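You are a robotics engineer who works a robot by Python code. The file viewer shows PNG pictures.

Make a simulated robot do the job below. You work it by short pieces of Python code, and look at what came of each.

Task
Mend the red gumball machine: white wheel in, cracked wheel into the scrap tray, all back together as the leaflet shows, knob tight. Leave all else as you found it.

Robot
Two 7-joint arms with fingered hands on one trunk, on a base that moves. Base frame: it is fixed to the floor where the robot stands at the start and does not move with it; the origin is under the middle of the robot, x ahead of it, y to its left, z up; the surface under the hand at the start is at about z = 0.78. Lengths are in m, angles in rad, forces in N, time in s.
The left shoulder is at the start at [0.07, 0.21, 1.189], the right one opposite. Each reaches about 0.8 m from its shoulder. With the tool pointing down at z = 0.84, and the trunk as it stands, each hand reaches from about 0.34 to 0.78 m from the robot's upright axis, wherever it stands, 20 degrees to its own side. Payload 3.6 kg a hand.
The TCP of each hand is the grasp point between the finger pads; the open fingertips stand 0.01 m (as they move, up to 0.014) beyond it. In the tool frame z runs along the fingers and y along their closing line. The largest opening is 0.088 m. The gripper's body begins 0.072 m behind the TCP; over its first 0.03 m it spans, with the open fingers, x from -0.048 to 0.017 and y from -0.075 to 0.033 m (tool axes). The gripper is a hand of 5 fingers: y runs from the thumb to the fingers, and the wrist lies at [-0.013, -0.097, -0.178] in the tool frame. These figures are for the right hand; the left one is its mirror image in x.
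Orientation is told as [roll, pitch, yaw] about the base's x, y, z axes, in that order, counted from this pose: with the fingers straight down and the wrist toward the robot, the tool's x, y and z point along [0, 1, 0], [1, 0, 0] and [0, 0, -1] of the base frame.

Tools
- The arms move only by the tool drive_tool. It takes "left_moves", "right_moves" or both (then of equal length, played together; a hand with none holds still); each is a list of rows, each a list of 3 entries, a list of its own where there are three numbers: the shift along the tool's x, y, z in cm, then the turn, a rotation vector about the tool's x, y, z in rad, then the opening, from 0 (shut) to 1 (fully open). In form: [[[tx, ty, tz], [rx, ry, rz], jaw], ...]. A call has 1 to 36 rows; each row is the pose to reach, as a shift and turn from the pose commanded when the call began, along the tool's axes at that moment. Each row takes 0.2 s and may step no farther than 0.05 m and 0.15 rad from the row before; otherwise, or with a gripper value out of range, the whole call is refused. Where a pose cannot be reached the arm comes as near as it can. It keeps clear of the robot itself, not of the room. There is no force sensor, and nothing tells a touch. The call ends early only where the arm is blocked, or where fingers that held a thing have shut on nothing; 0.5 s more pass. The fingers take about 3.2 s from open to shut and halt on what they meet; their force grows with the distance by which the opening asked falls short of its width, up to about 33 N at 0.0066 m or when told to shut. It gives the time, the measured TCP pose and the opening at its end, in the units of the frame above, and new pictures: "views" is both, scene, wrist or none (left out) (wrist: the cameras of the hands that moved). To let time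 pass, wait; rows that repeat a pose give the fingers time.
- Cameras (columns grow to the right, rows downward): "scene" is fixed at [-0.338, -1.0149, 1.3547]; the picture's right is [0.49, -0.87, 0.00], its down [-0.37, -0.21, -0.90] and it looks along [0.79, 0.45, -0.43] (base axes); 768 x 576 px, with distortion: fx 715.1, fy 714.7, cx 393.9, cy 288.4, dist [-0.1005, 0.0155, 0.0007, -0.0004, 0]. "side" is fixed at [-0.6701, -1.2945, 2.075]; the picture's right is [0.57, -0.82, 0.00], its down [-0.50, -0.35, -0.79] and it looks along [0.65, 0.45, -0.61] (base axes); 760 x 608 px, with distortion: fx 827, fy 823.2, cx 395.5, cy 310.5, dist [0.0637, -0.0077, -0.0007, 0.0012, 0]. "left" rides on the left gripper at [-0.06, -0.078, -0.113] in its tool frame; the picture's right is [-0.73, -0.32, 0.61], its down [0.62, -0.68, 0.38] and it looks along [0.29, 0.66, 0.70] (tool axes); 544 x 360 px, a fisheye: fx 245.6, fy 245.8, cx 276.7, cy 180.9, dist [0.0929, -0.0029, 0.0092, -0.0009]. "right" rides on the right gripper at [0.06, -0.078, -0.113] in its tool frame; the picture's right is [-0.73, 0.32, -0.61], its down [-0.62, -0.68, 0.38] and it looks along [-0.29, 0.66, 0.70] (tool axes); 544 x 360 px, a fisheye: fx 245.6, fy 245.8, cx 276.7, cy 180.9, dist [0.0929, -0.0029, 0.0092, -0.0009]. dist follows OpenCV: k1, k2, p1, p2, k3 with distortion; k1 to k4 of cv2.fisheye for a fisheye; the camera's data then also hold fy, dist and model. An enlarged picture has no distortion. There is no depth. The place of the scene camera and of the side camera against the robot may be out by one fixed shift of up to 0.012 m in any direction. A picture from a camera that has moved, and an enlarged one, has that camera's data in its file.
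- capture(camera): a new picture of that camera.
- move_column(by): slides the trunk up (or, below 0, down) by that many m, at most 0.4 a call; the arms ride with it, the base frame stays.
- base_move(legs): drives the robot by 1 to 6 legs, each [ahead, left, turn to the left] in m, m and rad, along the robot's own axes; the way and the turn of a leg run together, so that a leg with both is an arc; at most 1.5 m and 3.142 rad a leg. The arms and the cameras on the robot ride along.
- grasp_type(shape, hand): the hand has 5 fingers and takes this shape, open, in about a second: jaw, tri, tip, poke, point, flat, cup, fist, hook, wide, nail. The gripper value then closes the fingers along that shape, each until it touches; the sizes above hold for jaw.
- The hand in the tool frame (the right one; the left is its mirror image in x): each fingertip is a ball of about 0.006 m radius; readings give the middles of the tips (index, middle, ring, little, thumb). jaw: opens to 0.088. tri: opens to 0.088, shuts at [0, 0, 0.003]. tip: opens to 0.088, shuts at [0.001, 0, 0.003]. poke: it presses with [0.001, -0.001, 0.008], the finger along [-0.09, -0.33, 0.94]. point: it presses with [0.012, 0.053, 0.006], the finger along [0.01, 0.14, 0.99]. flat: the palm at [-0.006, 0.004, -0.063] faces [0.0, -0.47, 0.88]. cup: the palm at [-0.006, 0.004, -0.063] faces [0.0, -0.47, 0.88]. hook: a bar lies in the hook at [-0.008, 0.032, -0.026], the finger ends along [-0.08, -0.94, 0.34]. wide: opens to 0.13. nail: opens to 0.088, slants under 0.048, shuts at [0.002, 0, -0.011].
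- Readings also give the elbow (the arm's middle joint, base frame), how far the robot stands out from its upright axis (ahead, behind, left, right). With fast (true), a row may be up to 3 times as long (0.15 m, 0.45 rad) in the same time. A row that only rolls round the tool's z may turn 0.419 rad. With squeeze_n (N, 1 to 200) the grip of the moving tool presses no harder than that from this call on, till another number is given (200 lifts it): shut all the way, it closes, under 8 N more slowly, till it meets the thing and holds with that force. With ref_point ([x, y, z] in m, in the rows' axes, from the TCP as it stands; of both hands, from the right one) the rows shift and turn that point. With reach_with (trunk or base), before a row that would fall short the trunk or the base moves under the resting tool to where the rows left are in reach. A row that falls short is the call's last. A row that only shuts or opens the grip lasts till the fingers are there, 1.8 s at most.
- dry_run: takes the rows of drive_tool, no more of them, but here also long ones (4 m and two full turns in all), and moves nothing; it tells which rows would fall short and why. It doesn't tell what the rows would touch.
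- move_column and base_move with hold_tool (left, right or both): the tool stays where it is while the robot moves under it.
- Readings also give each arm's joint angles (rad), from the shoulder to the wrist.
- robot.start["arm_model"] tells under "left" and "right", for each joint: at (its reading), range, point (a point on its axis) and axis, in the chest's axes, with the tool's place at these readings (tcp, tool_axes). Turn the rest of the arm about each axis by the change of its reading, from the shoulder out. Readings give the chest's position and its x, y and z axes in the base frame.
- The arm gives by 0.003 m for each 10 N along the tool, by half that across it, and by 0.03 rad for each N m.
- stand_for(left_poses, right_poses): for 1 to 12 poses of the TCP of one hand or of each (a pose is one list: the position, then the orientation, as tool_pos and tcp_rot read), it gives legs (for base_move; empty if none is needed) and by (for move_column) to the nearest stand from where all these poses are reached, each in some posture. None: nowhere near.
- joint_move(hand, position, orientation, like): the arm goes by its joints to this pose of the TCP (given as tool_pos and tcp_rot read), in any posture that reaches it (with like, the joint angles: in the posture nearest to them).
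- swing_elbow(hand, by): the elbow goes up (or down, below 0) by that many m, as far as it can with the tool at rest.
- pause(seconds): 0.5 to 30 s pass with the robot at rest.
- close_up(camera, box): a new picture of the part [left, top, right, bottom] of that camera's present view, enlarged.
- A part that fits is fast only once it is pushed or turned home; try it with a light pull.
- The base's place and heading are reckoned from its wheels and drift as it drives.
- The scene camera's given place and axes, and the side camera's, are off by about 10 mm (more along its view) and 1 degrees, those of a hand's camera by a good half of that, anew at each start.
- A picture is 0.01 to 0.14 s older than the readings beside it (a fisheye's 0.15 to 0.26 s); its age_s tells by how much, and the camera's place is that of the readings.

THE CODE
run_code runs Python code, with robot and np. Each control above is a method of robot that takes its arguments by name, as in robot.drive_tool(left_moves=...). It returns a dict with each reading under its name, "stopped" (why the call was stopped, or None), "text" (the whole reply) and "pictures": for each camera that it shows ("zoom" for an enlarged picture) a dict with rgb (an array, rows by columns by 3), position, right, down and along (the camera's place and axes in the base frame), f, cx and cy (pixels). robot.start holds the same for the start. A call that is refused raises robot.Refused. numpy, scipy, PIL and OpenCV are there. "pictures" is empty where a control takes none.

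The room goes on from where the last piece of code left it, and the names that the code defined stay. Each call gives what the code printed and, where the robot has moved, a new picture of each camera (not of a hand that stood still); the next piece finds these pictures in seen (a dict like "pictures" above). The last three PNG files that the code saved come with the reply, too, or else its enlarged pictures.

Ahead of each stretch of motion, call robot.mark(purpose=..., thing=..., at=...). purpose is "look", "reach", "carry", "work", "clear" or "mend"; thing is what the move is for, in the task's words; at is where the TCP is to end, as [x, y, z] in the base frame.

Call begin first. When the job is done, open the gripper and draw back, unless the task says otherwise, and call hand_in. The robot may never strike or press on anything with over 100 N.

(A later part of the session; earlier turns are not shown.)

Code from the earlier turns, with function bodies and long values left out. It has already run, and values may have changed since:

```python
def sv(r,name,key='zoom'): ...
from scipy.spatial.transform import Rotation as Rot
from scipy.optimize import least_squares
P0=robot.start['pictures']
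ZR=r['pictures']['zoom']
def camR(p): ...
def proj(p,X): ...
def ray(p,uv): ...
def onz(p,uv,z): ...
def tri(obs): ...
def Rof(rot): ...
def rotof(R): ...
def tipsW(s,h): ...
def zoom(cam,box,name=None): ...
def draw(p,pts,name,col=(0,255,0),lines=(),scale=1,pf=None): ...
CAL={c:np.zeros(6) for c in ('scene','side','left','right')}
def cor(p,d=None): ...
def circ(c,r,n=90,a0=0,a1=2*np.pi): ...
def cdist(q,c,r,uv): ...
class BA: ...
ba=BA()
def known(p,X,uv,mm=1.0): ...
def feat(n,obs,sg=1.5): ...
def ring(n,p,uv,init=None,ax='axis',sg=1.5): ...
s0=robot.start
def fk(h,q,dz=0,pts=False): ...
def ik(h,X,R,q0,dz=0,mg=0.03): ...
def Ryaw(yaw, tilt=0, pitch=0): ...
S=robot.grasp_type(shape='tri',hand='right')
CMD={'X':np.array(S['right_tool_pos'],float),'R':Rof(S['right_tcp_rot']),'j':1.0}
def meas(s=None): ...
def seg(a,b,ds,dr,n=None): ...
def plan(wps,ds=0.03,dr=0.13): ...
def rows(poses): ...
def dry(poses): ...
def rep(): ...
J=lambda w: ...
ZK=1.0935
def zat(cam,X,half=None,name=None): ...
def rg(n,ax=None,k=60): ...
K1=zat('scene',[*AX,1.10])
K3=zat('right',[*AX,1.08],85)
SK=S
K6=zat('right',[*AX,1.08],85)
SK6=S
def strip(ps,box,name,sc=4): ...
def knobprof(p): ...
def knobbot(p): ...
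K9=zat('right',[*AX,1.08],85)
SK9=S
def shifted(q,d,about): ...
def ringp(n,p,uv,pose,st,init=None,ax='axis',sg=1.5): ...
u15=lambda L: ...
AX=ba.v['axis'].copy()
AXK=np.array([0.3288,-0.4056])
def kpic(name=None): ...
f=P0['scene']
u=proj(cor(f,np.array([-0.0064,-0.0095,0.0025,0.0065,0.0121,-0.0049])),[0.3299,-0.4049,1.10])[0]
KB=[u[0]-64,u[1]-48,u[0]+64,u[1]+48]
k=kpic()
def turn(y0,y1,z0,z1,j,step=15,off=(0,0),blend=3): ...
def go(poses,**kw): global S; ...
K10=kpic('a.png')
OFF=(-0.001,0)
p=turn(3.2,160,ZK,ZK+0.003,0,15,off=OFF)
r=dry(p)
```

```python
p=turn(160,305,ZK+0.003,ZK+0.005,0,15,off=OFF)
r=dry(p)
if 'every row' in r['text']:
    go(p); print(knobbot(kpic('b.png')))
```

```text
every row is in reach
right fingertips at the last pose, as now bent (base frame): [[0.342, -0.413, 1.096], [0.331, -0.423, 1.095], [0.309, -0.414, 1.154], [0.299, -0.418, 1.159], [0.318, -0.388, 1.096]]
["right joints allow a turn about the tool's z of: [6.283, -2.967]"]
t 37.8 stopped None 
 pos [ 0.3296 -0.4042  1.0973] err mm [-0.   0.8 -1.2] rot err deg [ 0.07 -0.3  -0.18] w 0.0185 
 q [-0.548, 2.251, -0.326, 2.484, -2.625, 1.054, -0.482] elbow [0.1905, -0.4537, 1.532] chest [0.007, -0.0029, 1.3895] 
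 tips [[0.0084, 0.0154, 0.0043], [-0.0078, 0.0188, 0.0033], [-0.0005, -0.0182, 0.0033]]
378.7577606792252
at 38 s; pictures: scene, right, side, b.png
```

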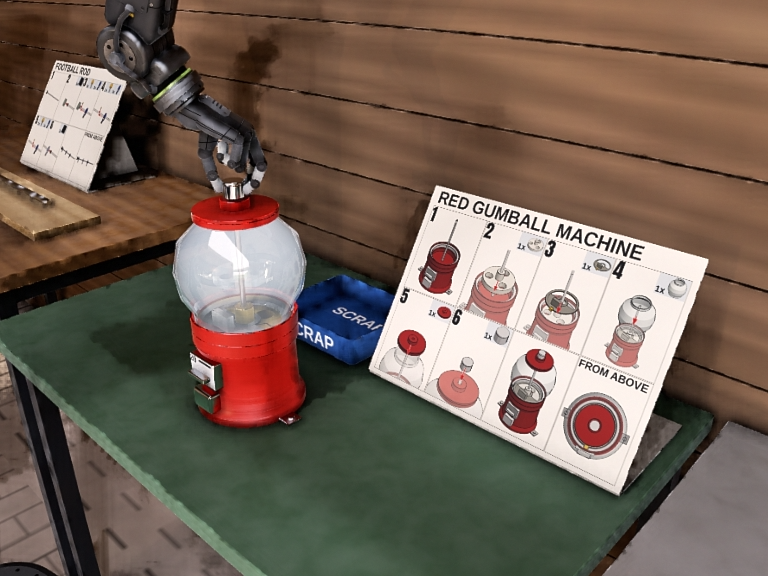

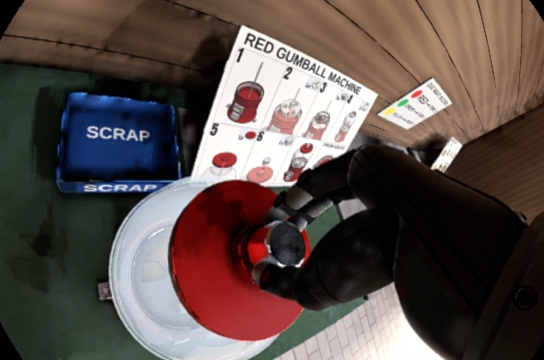

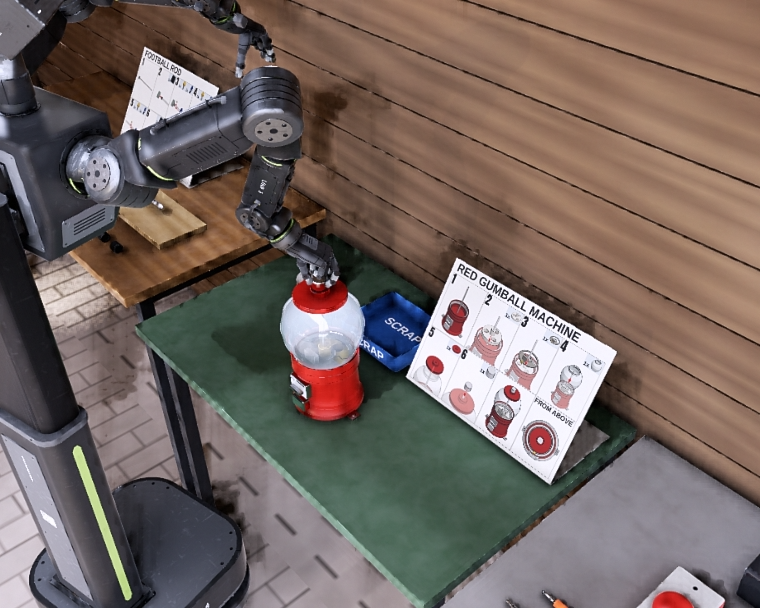

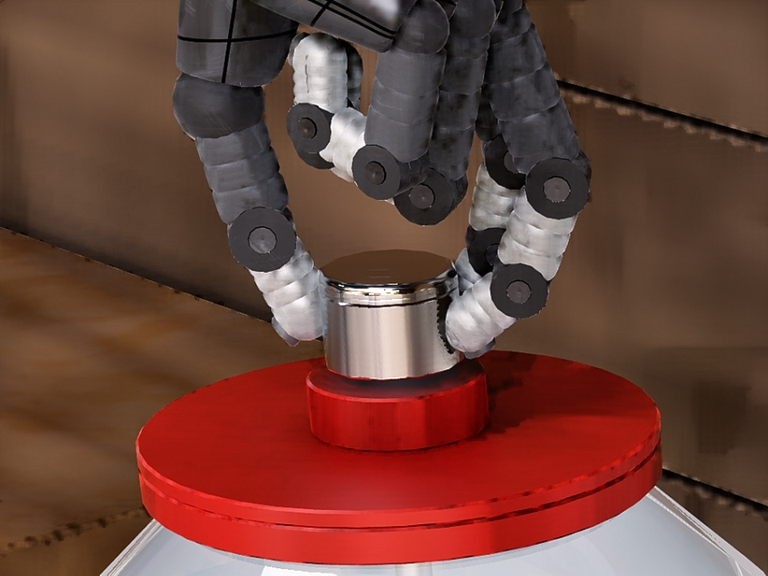

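```python
def ok(p):
    r=robot.dry_run(right_moves=rows(p)); 
    if 'every row' not in r['text']: print(r['text']); return False
    return True
p=plan([dict(j=0.55,n=1)])+turn(305,5,ZK+0.005,ZK+0.001,0.55,20,off=OFF)
if ok(p):
    go(p); print(knobbot(kpic()))
    p=plan([dict(j=0,n=1)])+turn(5,155,ZK+0.001,ZK+0.004,0,15,off=OFF)
    if ok(p):
        go(p,squeeze_n=12); kb=knobbot(kpic('a.png')); print(kb)
        p=turn(155,305,ZK+0.004,ZK+0.006,0,15,off=OFF)
        if 375.3<kb<377.5 and ok(p):
            go(p); print(knobbot(kpic('b.png')))
```

```text
["right joints allow a turn about the tool's z of: [1.047, -5.411]"]
t 43.0 stopped None 
 pos [ 0.3266 -0.4019  1.0966] err mm [-2.1  2.7  2.1] rot err deg [ 0.38 -0.37  0.1 ] w 0.0494 
 q [0.368, 1.998, -1.15, 2.339, 0.3, -0.312, 1.396] elbow [0.043, -0.5016, 1.4901] chest [0.0021, -0.0034, 1.3872] 
 tips [[0.0076, 0.03, 0.0036], [-0.0066, 0.0301, 0.003], [0.0, -0.0314, 0.0026]]
378.77044438601104
["right joints allow a turn about the tool's z of: [3.665, -2.793]"]
t 47.1 stopped None 
 pos [ 0.3268 -0.409   1.097 ] err mm [-1.6 -2.5 -0.5] rot err deg [ 0.31 -0.02 -0.47] w 0.0213 
 q [-0.801, 2.203, 0.017, 1.756, -0.705, 1.237, 0.442] elbow [0.2214, -0.4572, 1.4917] chest [0.0045, -0.0052, 1.388] 
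 tips [[0.0068, 0.0133, 0.0026], [-0.0068, 0.0158, 0.0031], [0.0015, -0.0182, 0.0021]]
376.1635986834085
["right joints allow a turn about the tool's z of: [6.283, -2.967]"]
t 49.6 stopped None 
 pos [ 0.3304 -0.4039  1.0975] err mm [ 0.8  1.1 -2. ] rot err deg [ 0.14 -0.39  0.11] w 0.0207 
 q [-0.559, 2.281, -0.326, 2.484, -2.63, 1.037, -0.452] elbow [0.1939, -0.4473, 1.5374] chest [0.0065, -0.0016, 1.3882] 
 tips [[0.0076, 0.0154, 0.0037], [-0.0069, 0.0194, 0.0034], [-0.0001, -0.0169, 0.0027]]
373.9123973406336
at 50 s; pictures: scene, side, a.png, b.png
```

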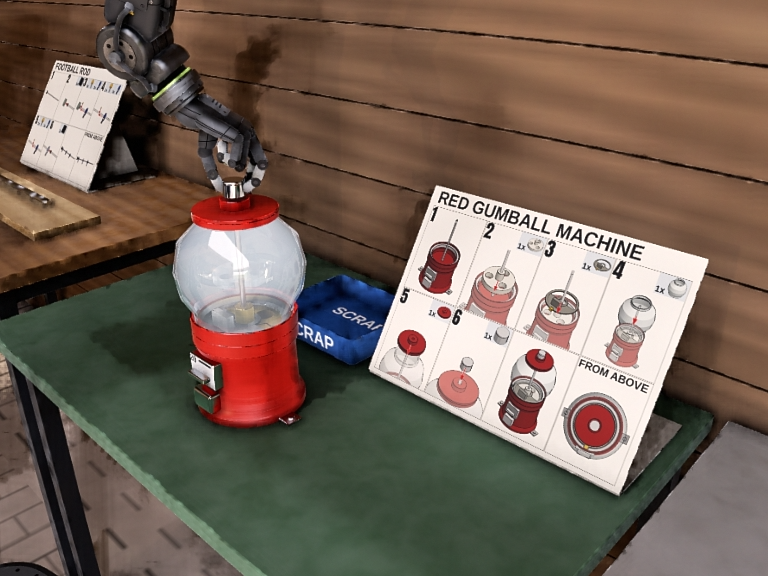

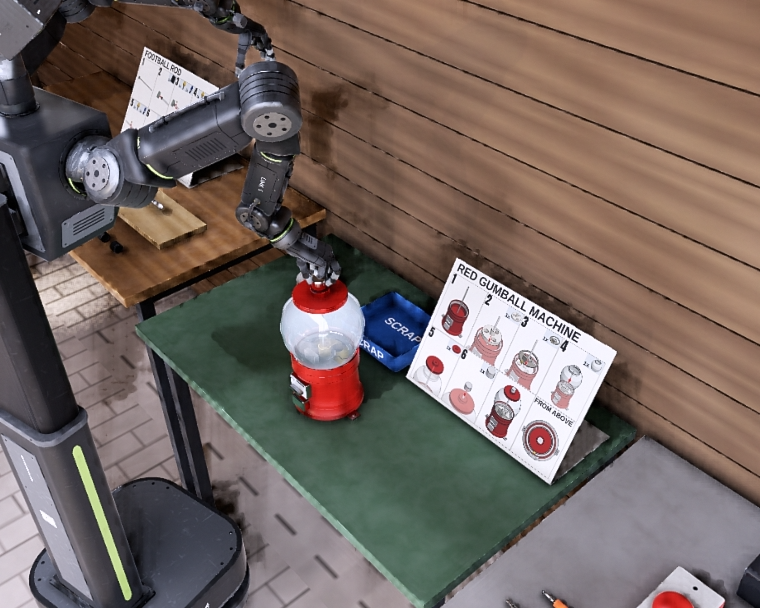

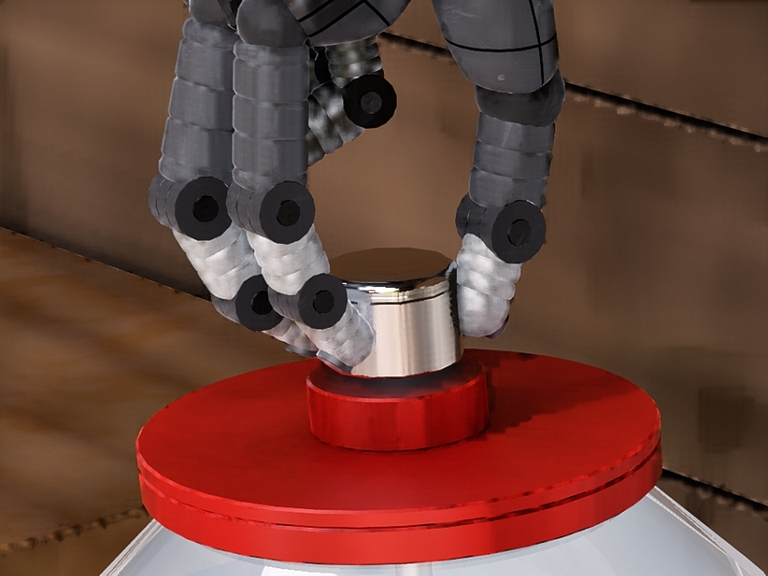

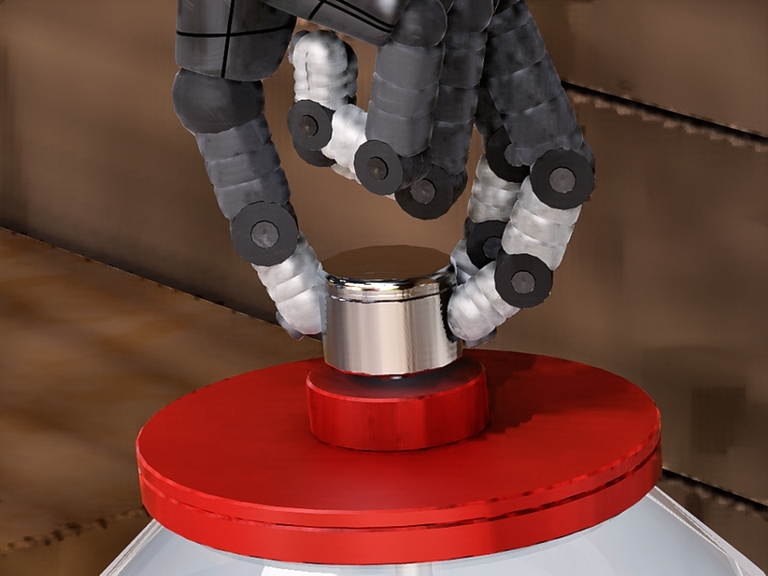

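```python
def stroke_off(z):
    p=plan([dict(j=0.55,n=1)])+turn(305,5,CMD['X'][2],z,0.55,20,off=OFF)
    if not ok(p): return
    go(p); k0=knobbot(kpic()); print(k0)
    p=plan([dict(j=0,n=1)])+turn(5,155,z,z+0.003,0,15,off=OFF)
    if not ok(p): return
    go(p,squeeze_n=12); kb=knobbot(kpic('a.png')); print(kb)
    p=turn(155,305,z+0.003,z+0.005,0,15,off=OFF)
    if 1.8<k0-kb<3.0 and ok(p):
        go(p); print(knobbot(kpic('b.png')))
stroke_off(ZK+0.002)
```

```text
["right joints allow a turn about the tool's z of: [1.047, -5.411]"]
t 54.5 stopped None 
 pos [ 0.3257 -0.4044  1.0957] err mm [-3.   0.2  0.2] rot err deg [ 0.43 -0.36 -0.01] w 0.0486 
 q [0.363, 1.997, -1.148, 2.332, 0.293, -0.309, 1.4] elbow [0.0461, -0.5032, 1.4887] chest [0.0021, -0.0017, 1.3899] 
 tips [[0.0068, 0.03, 0.0023], [-0.0077, 0.0294, 0.0047], [0.0, -0.0315, 0.0038]]
373.9115194162106
["right joints allow a turn about the tool's z of: [3.665, -2.793]"]
t 58.5 stopped None 
 pos [ 0.3268 -0.4084  1.0966] err mm [-1.6 -1.9 -1.9] rot err deg [ 0.09 -0.36 -0.24] w 0.0195 
 q [-0.794, 2.208, 0.007, 1.761, -0.703, 1.23, 0.436] elbow [0.2222, -0.4579, 1.4952] chest [0.0052, -0.0035, 1.3882] 
 tips [[0.0063, 0.0136, 0.0028], [-0.0074, 0.0161, 0.0035], [0.0021, -0.0184, 0.003]]
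371.6364156557564
["right joints allow a turn about the tool's z of: [6.283, -2.967]"]
t 61.0 stopped None 
 pos [ 0.3294 -0.404   1.0987] err mm [-0.2  1.  -1.8] rot err deg [-0.04 -0.45 -0.06] w 0.0187 
 q [-0.56, 2.278, -0.323, 2.484, -2.628, 1.044, -0.454] elbow [0.1941, -0.4507, 1.5348] chest [0.0055, -0.0044, 1.3884] 
 tips [[0.0079, 0.0153, 0.0037], [-0.0077, 0.0165, 0.0044], [0.0, -0.0178, 0.002]]
369.1324863883848
at 61 s; pictures: scene, side, a.png, b.png
```

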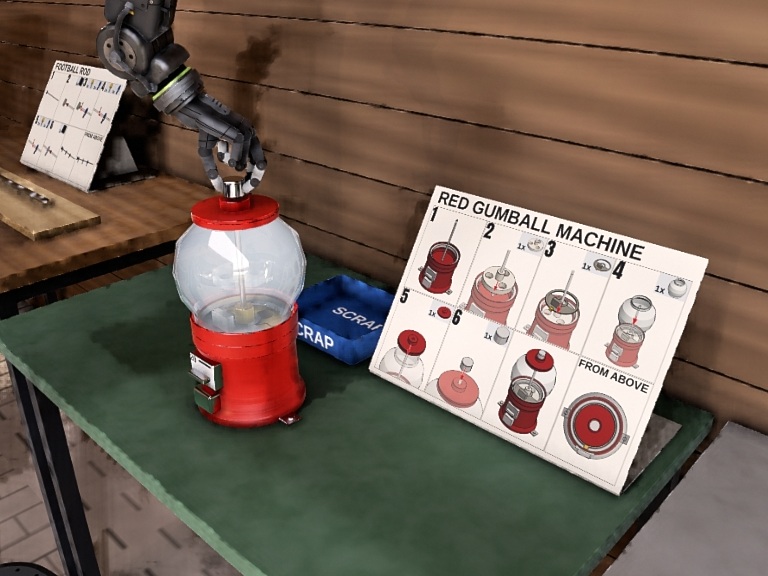

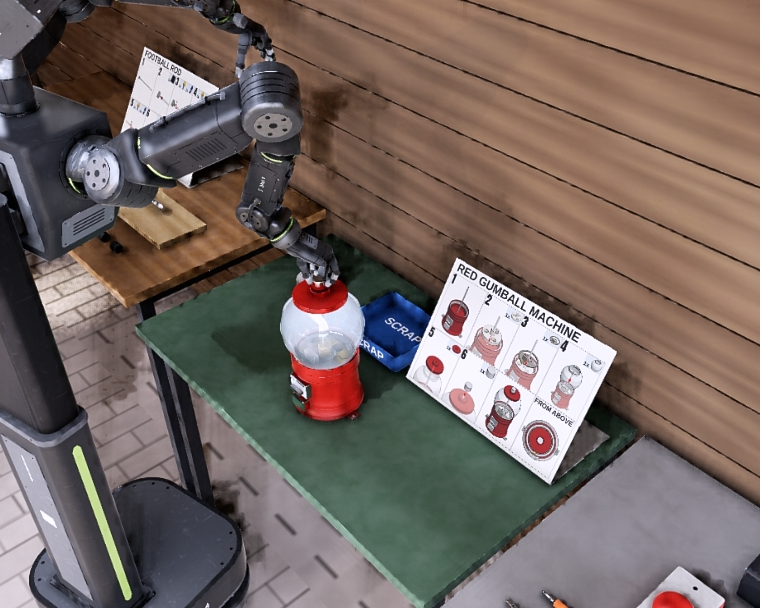

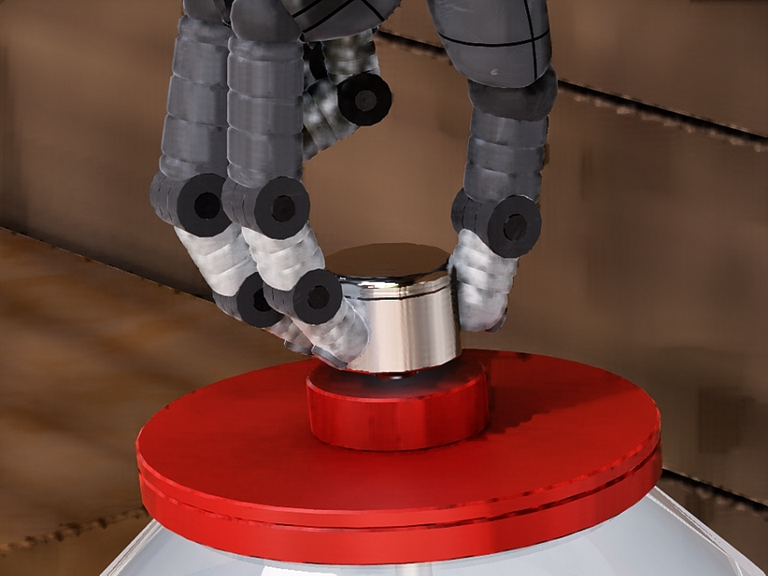

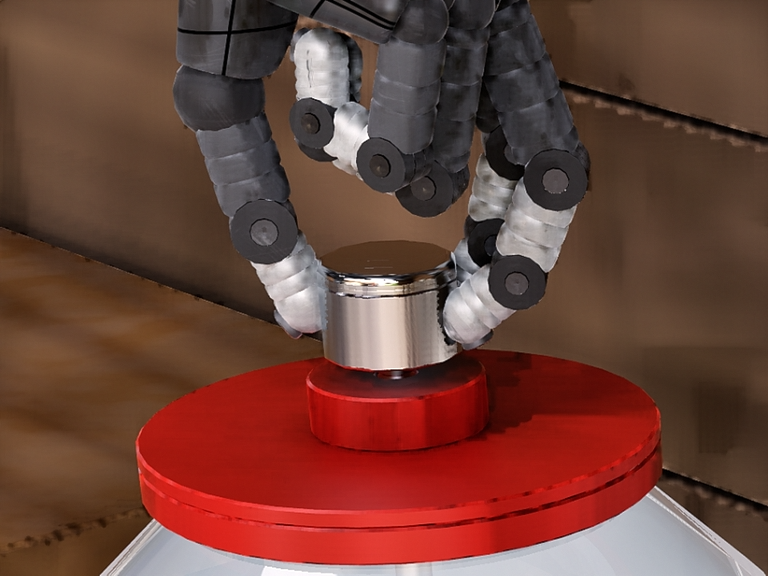

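```python
stroke_off(ZK+0.003)
```

```text
["right joints allow a turn about the tool's z of: [1.047, -5.411]"]
t 65.9 stopped None 
 pos [ 0.3268 -0.4044  1.0965] err mm [-1.9  0.2  0. ] rot err deg [ 0.56 -0.47 -0.13] w 0.0493 
 q [0.38, 1.997, -1.161, 2.334, 0.311, -0.311, 1.384] elbow [0.0436, -0.5029, 1.4859] chest [0.0024, -0.0027, 1.388] 
 tips [[0.0068, 0.0302, 0.0036], [-0.0079, 0.0307, 0.003], [-0.0002, -0.0312, 0.003]]
369.1560118816996
["right joints allow a turn about the tool's z of: [3.665, -2.793]"]
t 69.9 stopped None 
 pos [ 0.3266 -0.4087  1.0997] err mm [-1.8 -2.2  0.2] rot err deg [ 0.1  -0.05  0.16] w 0.0197 
 q [-0.791, 2.203, 0.016, 1.759, -0.712, 1.248, 0.442] elbow [0.2175, -0.4572, 1.4958] chest [0.0029, -0.0044, 1.3883] 
 tips [[0.0072, 0.0128, 0.0032], [-0.0074, 0.0175, 0.0023], [0.002, -0.0186, 0.0022]]
360.1163880445795
at 70 s; pictures: scene, right, side, a.png
```

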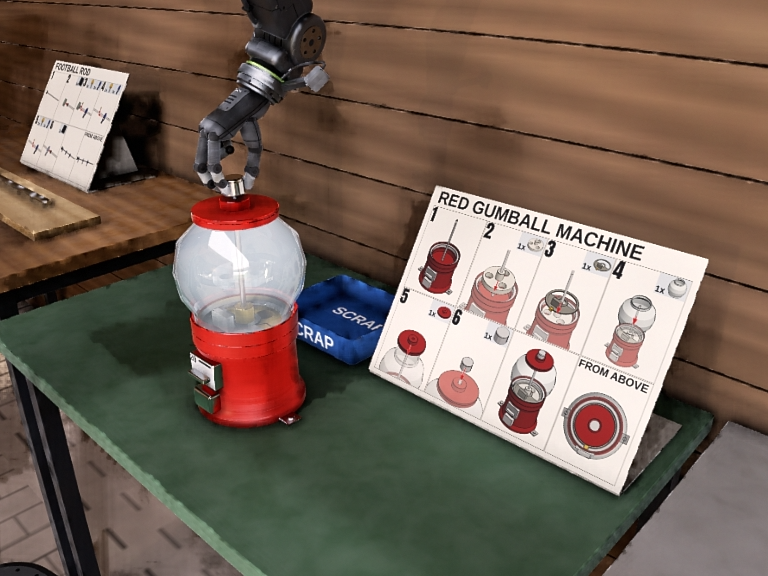

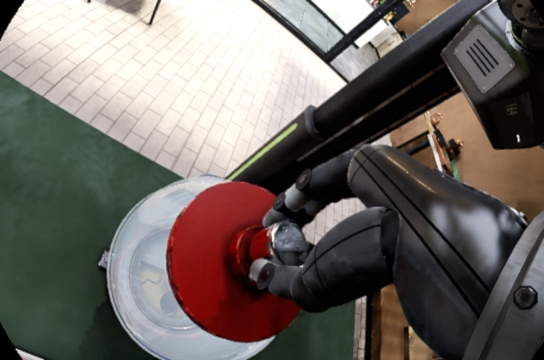

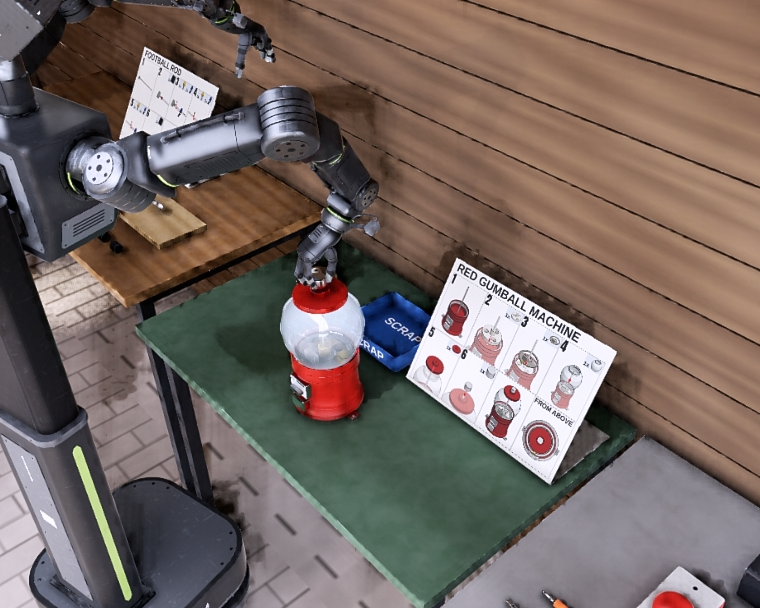

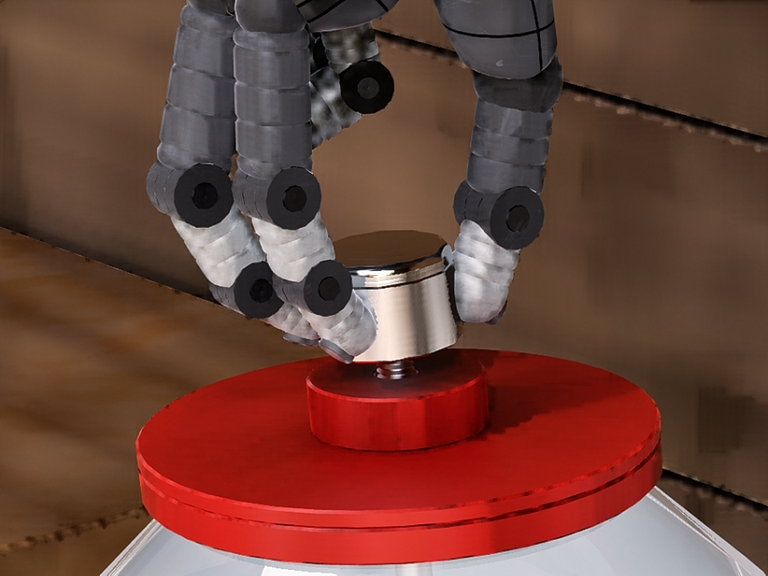

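```python
from scipy.ndimage import gaussian_filter1d
def ang(R):
    # inverse of Ryaw
    r=least_squares(lambda a:Rot.from_matrix(Ryaw(*a)@R.T).as_rotvec(),[np.degrees(np.arctan2(R[1,1],R[0,1])),0,0]); return r.x
def flow(wps,a0=None,rad=0.04,vmax=0.04,amax=0.008,dr=0.13,vend=0.004):
    # wps: dicts X, a=(yaw,tilt,pitch), j, v (speed cap per row on the way to it); corners are rounded
    a=np.array(ang(CMD['R']) if a0 is None else a0,float)
    K=[np.r_[CMD['X'],a,CMD['j']]]; V=[]
    for w in wps:
        k=K[-1].copy()
        if 'X' in w: k[:3]=w['X']
        if 'a' in w: k[3:6]=w['a']
        if 'j' in w: k[6]=w['j']
        K.append(k); V.append(w.get('v',vmax))
    K=np.array(K); L=np.maximum(np.linalg.norm(np.diff(K[:,:3],axis=0),axis=1),1e-6)
    pts=[K[0]]; vs=[V[0]]
    def line(b,v):
        a_=pts[-1]
        for t in np.linspace(0,1,201)[1:]: pts.append(a_+(b-a_)*t); vs.append(v)
    for i in range(1,len(K)-1):
        r=min(wps[i-1].get('r',rad),L[i-1]*0.5,L[i]*0.5)
        A=K[i]+(K[i-1]-K[i])*r/L[i-1]; B=K[i]+(K[i+1]-K[i])*r/L[i]
        line(A,V[i-1])
        for t in np.linspace(0,1,101)[1:]: pts.append((1-t)**2*A+2*t*(1-t)*K[i]+t*t*B); vs.append(min(V[i-1]*(1-t)+V[i]*t,max(r*0.8,0.008)))
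    line(K[-1],V[-1])
    P=np.array(pts); vs=np.array(vs)
    d=np.linalg.norm(np.diff(P[:,:3],axis=0),axis=1); da=np.radians(np.abs(np.diff(P[:,3:6],axis=0))); da=np.linalg.norm(da,axis=1)*1.05
    d=np.maximum(np.maximum(d,da/dr*vmax),1e-9)
    v=vs.copy(); v[0]=min(v[0],0.006); v[-1]=min(v[-1],vend)
    for i in range(1,len(v)): v[i]=min(v[i],np.sqrt(v[i-1]**2+2*amax*d[i-1]))
    for i in range(len(v)-2,-1,-1): v[i]=min(v[i],np.sqrt(v[i+1]**2+2*amax*d[i]))
    T=np.r_[0,np.cumsum(d/(0.5*(v[1:]+v[:-1])))]; n=max(1,int(np.ceil(T[-1])))
    Q=np.stack([np.interp(np.linspace(0,T[-1],n+1)[1:],T,P[:,c]) for c in range(7)],1)
    return [(q[:3],Ryaw(*q[3:6]),q[6]) for q in Q]
ZT=0.780
PK=np.array([0.212,-0.552])
x=CMD['X']
p=flow([dict(X=[x[0]+0.001,x[1]+0.001,1.14],v=0.008,r=0.02),dict(X=[*PK,1.12],a=(60,0,0)),dict(X=[*PK,0.82],a=(0,0,0))],a0=(155,0,0))
print(len(p))
if ok(p):
    robot.mark(purpose='carry',thing='knob',at=[*PK,0.792])
    go(p)
    A1=zat('scene',[*PK,0.81],name='a.png'); A2=zat('right',[*PK,0.815],50,name='b.png')
```

```text
32
["right joints allow a turn about the tool's z of: [0.873, -1.222]"]
t 76.9 stopped None 
 pos [ 0.2133 -0.549   0.8189] err mm [ 1.3  3.  -1.1] rot err deg [ 0.29 -0.51  0.29] w 0.0188 
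 q [0.129, 1.306, -1.597, 1.189, 1.379, 0.564, 0.227] elbow [0.0793, -0.4972, 1.2834] chest [0.0031, -0.0023, 1.3889] 
 tips [[0.0075, 0.0141, 0.0044], [-0.0081, 0.0186, 0.0022], [-0.0008, -0.0174, 0.0021]]
at 77 s; pictures: scene, right, side, a.png, b.png
```

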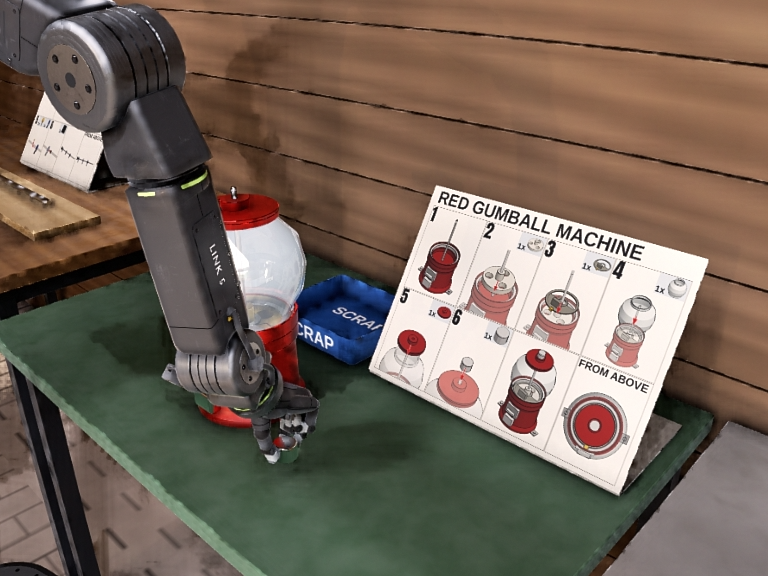

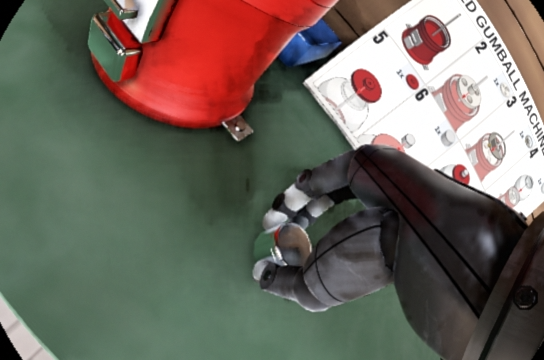

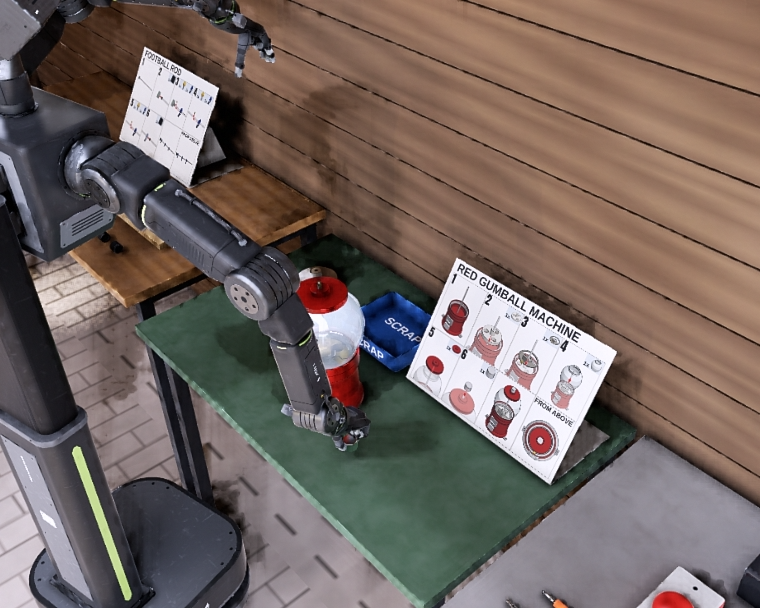

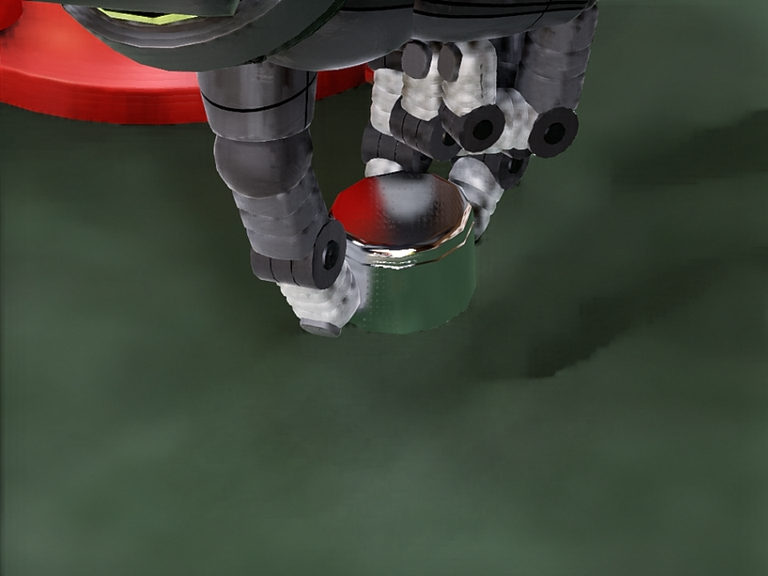

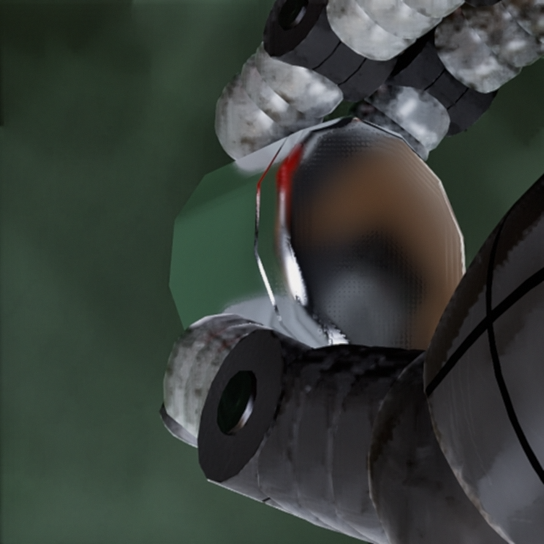

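```python
A3=zat('right',[0.30,-0.48,0.79],70); draw(cor(A3),[ba.v['tab1'],ba.v['tab2']],'a.png',lines=[rg('footb',k=90)],scale=1.5); SA3=S
A4=kpic('b.png')
A5=zat('side',[*AX,1.08],name='c.png')
```

```text
at 77 s; pictures: a.png, b.png, c.png
```

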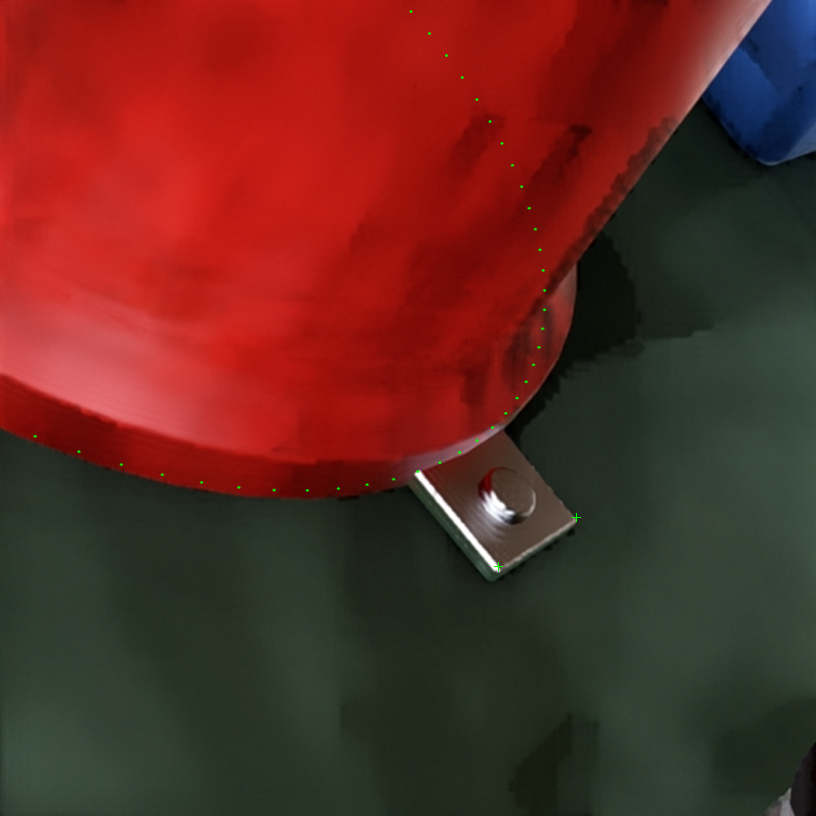

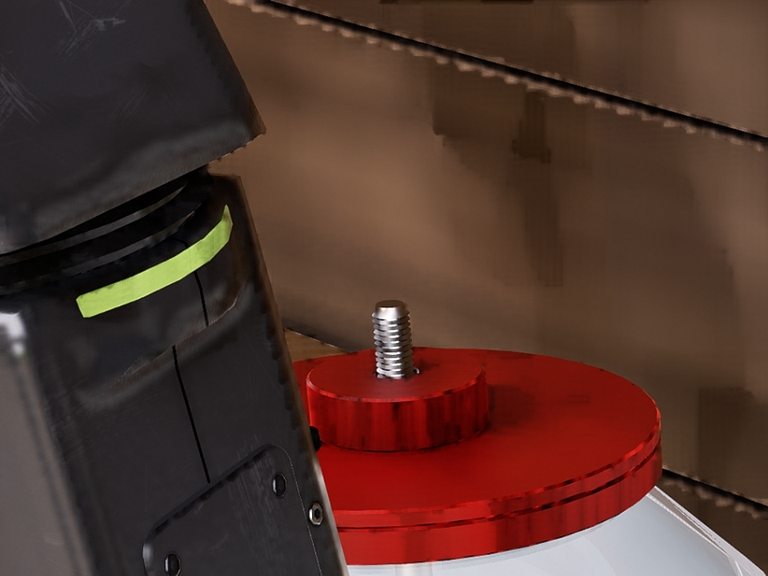

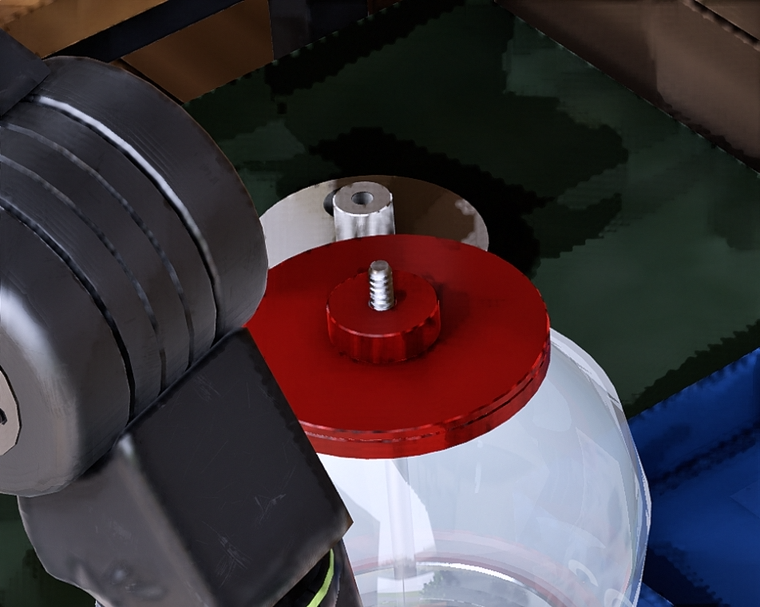

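```python
robot.mark(purpose='carry',thing='knob',at=[*PK,0.7915])
go(flow([dict(X=[*PK,0.7915],v=0.008)],vend=0.003)); SPK=S
A6=zat('scene',[*PK,0.81],name='a.png')
robot.mark(purpose='clear',thing='knob',at=[*PK,0.84])
go(plan([dict(j=0.66,n=1)]))
A7=zat('right',[*PK,0.795],50,name='b.png'); SA7=S
p=flow([dict(X=[*PK,1.135],r=0.08),dict(X=[*AXK,1.135],a=(10,0,0),r=0.025),dict(X=[*AXK,1.097],v=0.015)],a0=(0,0,0))
if ok(p):
    robot.mark(purpose='reach',thing='lid',at=[*AXK,1.080])
    go(p)
    A8=zat('right',[*AX,1.08],85); SA8=S; draw(cor(A8),[[*AX,1.0965]],'c.png',lines=[rg('lidtop'),rg('bosstop',k=30)],scale=1.5)
```

```text
["right joints allow a turn about the tool's z of: [0.873, -0.873]"]
t 78.3 stopped None 
 pos [ 0.2148 -0.5489  0.7902] err mm [ 2.8  3.1 -1.3] rot err deg [ 0.17 -0.63  0.29] w 0.0201 
 q [0.126, 1.192, -1.607, 1.028, 1.323, 0.586, 0.304] elbow [0.0846, -0.4881, 1.2487] chest [0.0017, -0.0015, 1.3898] 
 tips [[0.0078, 0.0125, 0.0028], [-0.0081, 0.0186, 0.0022], [-0.0003, -0.0172, 0.0038]]
["right joints allow a turn about the tool's z of: [0.873, -0.873]"]
t 80.2 stopped None 
 pos [ 0.2131 -0.5473  0.79  ] err mm [ 1.1  4.7 -1.5] rot err deg [ 0.17 -0.52  0.29] w 0.0577 
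 q [0.126, 1.19, -1.607, 1.026, 1.325, 0.585, 0.304] elbow [0.0857, -0.4847, 1.2483] chest [0.0029, -0.0028, 1.3903] 
 tips [[0.0075, 0.0353, 0.0026], [-0.0076, 0.0348, 0.0029], [0.0, -0.0369, 0.0031]]
["right joints allow a turn about the tool's z of: [0.524, -0.175]"]
t 84.5 stopped None 
 pos [ 0.3268 -0.4042  1.0976] err mm [-2.   1.4  0.6] rot err deg [ 0.61 -0.48 -0.2 ] w 0.0571 
 q [-0.314, 2.271, -0.789, 2.309, 2.192, 0.408, -0.333] elbow [0.1433, -0.4607, 1.5592] chest [0.0037, -0.0018, 1.3885] 
 tips [[0.0075, 0.0353, 0.0026], [-0.0076, 0.0348, 0.0029], [0.0003, -0.0353, 0.003]]
at 84 s; pictures: scene, right, side, a.png, b.png, c.png
```

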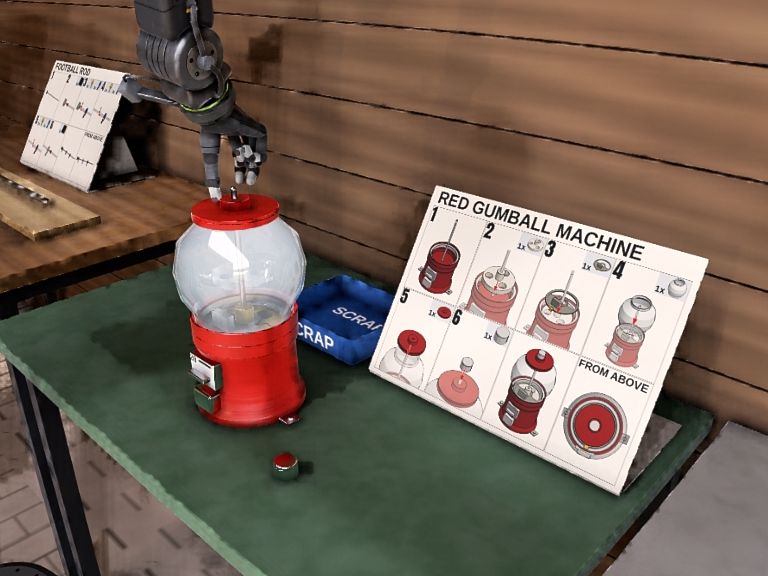

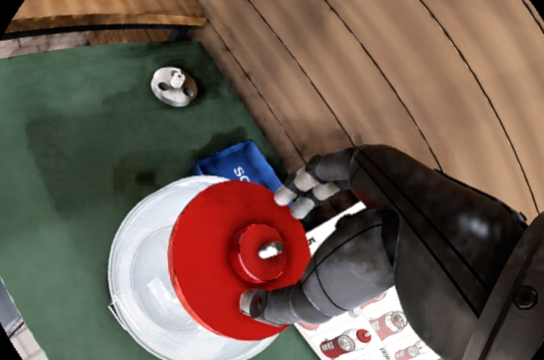

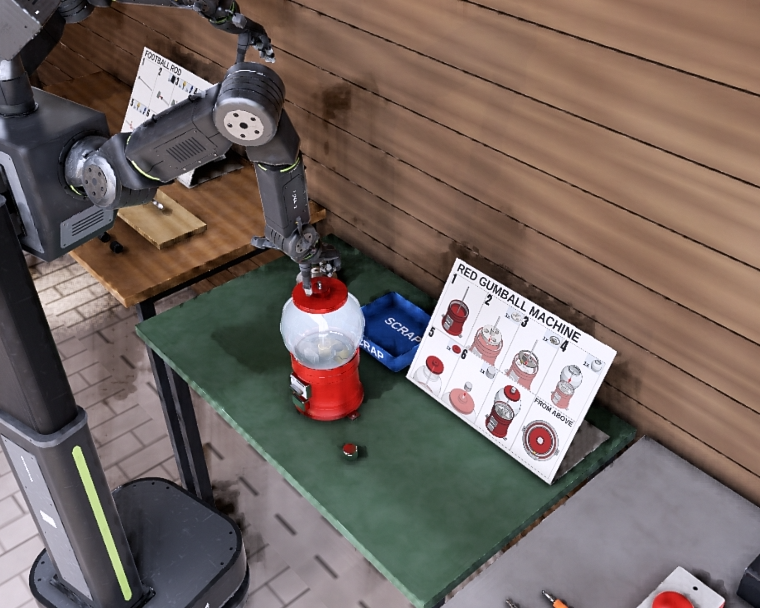

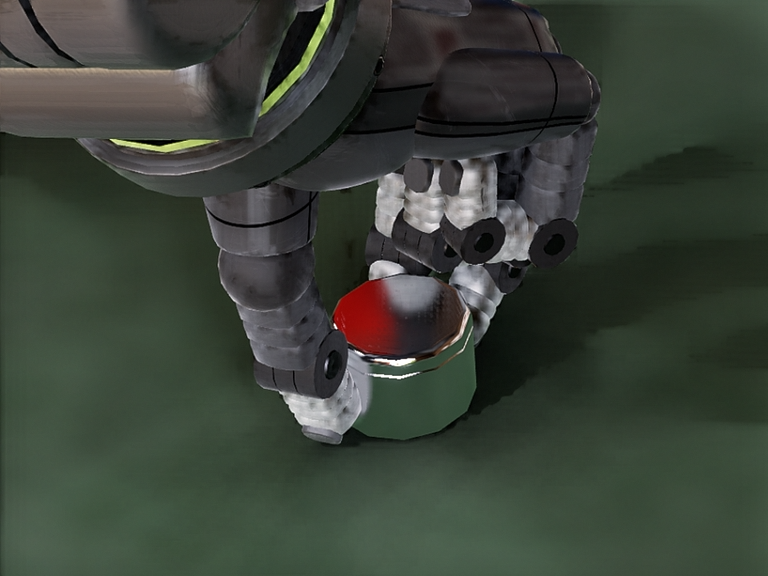

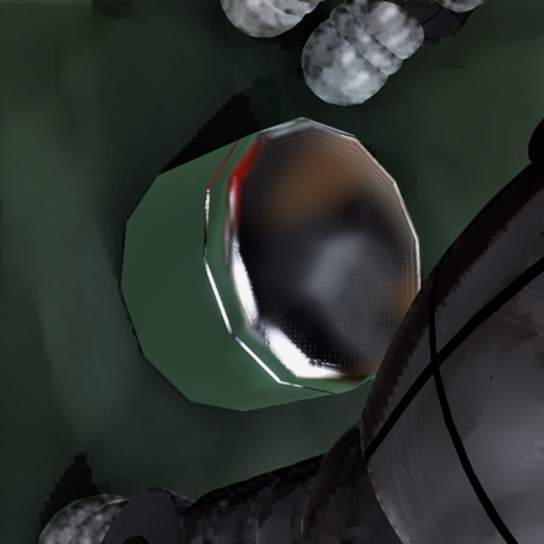

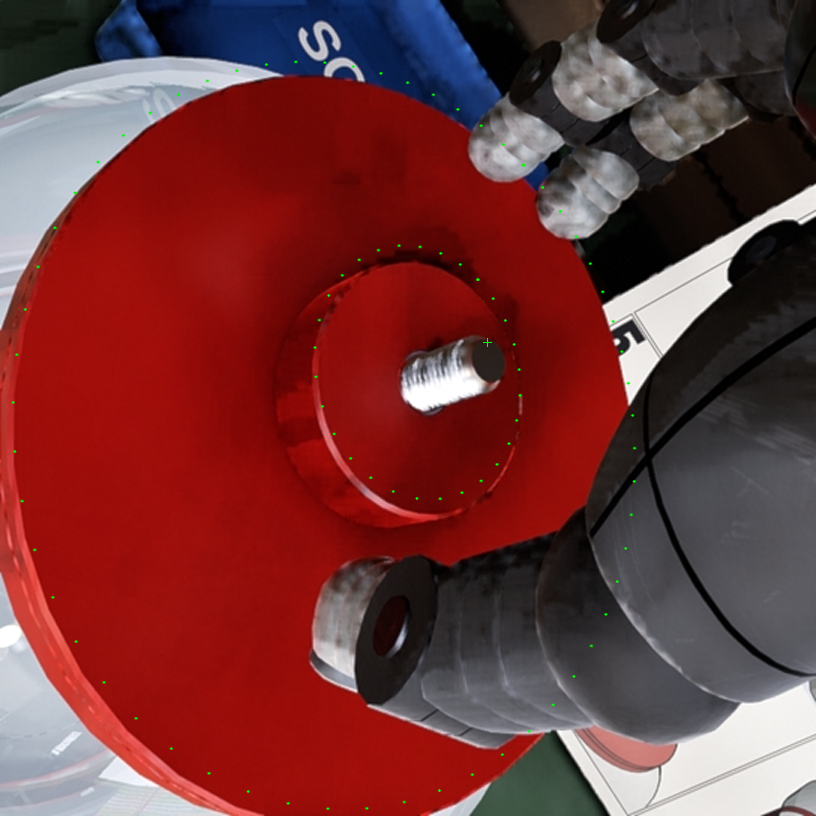

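```python
Ps=[];Rs=[]
for p_,st in ((ZR,s0),(K3,SK),(K6,SK6),(K9,SK9),(A3,SA3),(A7,SA7),(A8,SA8)):
    X,R=meas(st); Ps.append(R.T@(p_['position']-X)); Rs.append(camR(p_)@R)
print(np.array(Ps))
TP=np.median(Ps,0); U,_,Vt=np.linalg.svd(np.mean(Rs,0)); TR=U@Vt
def atpose(p,X=None,R=None):
    X=CMD['X'] if X is None else X; R=CMD['R'] if R is None else R
    q=dict(p); q['position']=X+R@TP; q['right'],q['down'],q['along']=TR@R.T; return cor(q)
def intool(p): return atpose(p,np.zeros(3),np.eye(3))
def fitrings(q,obs,c0,freez=True):
    # obs: list of (dz, r, pixels); vertical axis; gives x,y,z of the reference
    def F(v):
        z=v[2] if freez else c0[2]
        return np.concatenate([cdist(q,[v[0],v[1],z+dz],r,uv) if r>0 else (proj(q,[v[0],v[1],z+dz])-uv).ravel() for dz,r,uv in obs]+[[(v[2]-c0[2])/0.002]])
    r=least_squares(F,np.array(c0,float),x_scale=0.001); return r.x,np.round(r.fun,1)
print('rod top',tri([(cor(A4),(391,303)),(atpose(A8),u15((489,360)))]),tri([(cor(A5),(379,264)),(atpose(A8),u15((489,360)))]))
obs=[(0,0.056,u15([(150,127),(220,89),(310,75),(400,93),(465,130),(603,305),(625,390),(520,752),(450,805)])),(0.0115,0.019,u15([(410,262),(350,283),(315,360),(335,450),(380,505),(440,518),(500,475),(521,400),(490,305)])),(0.027,0,u15((489,360)))]
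print(fitrings(atpose(A8),obs,[*AX,1.0693]))
print(fitrings(cor(A8),obs,[*AX,1.0693]))
A9=kpic(); draw(cor(A9),CMD['X']+np.array(S['right_fingertips'])@CMD['R'].T,'a.png')
```

```text
[[ 0.0611 -0.0781 -0.1119]
 [ 0.0617 -0.0785 -0.1137]
 [ 0.0589 -0.0767 -0.1132]
 [ 0.0598 -0.0765 -0.1117]
 [ 0.059  -0.0782 -0.1131]
 [ 0.0588 -0.0784 -0.1144]
 [ 0.0604 -0.0785 -0.1127]]
rod top (array([ 0.3276, -0.4072,  1.0982]), [np.float64(0.000688660544500407), np.float64(0.0006886605445001103)]) (array([ 0.3274, -0.4071,  1.0991]), [np.float64(0.00032331953440981336), np.float64(0.0003233195344095721)])
(array([ 0.33  , -0.4091,  1.0681]), array([ 1. ,  0.8, -0.4, -1.3, -3. , -0.2, -1.2, -0.9,  1.8, -0.7,  0.5,  0.1, -1.8,  0.5,  0.3, -0.7,  0.4,  1.3, -1.3,  1.9, -0.6]))
(array([ 0.3275, -0.4071,  1.0683]), array([ 0.9,  1.1,  0.4, -0.2, -1.9,  0.1, -1.4, -2.1,  0.8, -1. , -0.3, -0.3, -1.5,  1.3,  1. , -0.6,  0.4,  1.4, -1.7,  0.4, -0.5]))
at 84 s; pictures: a.png
```

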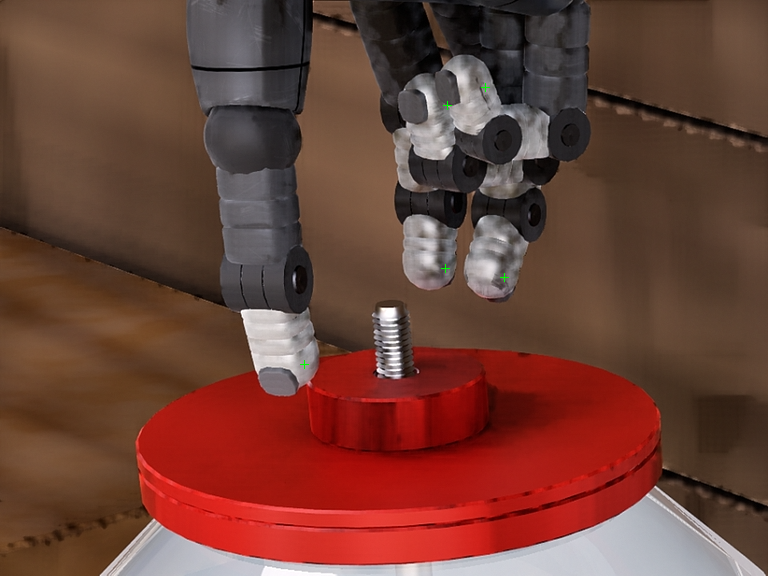

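```python
TP=np.array([0.06,-0.078,-0.113])
c,_=fitrings(atpose(A8),obs,[*AX,1.0693]); print(c)
GL=np.array([c[0],c[1]+0.0003,c[2]+0.0105])
robot.mark(purpose='reach',thing='lid',at=GL.tolist())
go(flow([dict(X=GL,v=0.008,j=0.58)]))
go(plan([dict(j=0,n=1)]),squeeze_n=12)
B1=kpic('a.png'); B2=zat('right',[*AX,1.08],85,'b.png'); LID_CMD=(CMD['X'].copy(),CMD['R'].copy()); SB2=S
```

```text
[ 0.3301 -0.4089  1.068 ]
["right joints allow a turn about the tool's z of: [0.524, -5.236]"]
t 85.4 stopped None 
 pos [ 0.3287 -0.4078  1.0792] err mm [-1.4  0.8  0.7] rot err deg [ 0.47 -0.38 -0.32] w 0.0508 
 q [-0.389, 2.222, -0.747, 2.267, 2.213, 0.429, -0.37] elbow [0.1577, -0.4666, 1.5395] chest [0.0039, -0.0019, 1.3885] 
 tips [[0.0071, 0.0303, 0.0034], [-0.0077, 0.0316, 0.0025], [0.0001, -0.0322, 0.0036]]
["right joints allow a turn about the tool's z of: [0.524, -5.236]"]
t 87.7 stopped None 
 pos [ 0.3289 -0.4076  1.0795] err mm [-1.2  1.   1. ] rot err deg [ 0.52 -0.32 -0.14] w 0.0296 
 q [-0.389, 2.222, -0.744, 2.265, 2.213, 0.428, -0.368] elbow [0.1554, -0.4655, 1.5383] chest [0.0035, -0.0016, 1.3885] 
 tips [[0.0072, 0.0206, 0.0023], [-0.0068, 0.0216, 0.0031], [0.0001, -0.0214, 0.0035]]
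at 88 s; pictures: scene, right, side, a.png, b.png
```

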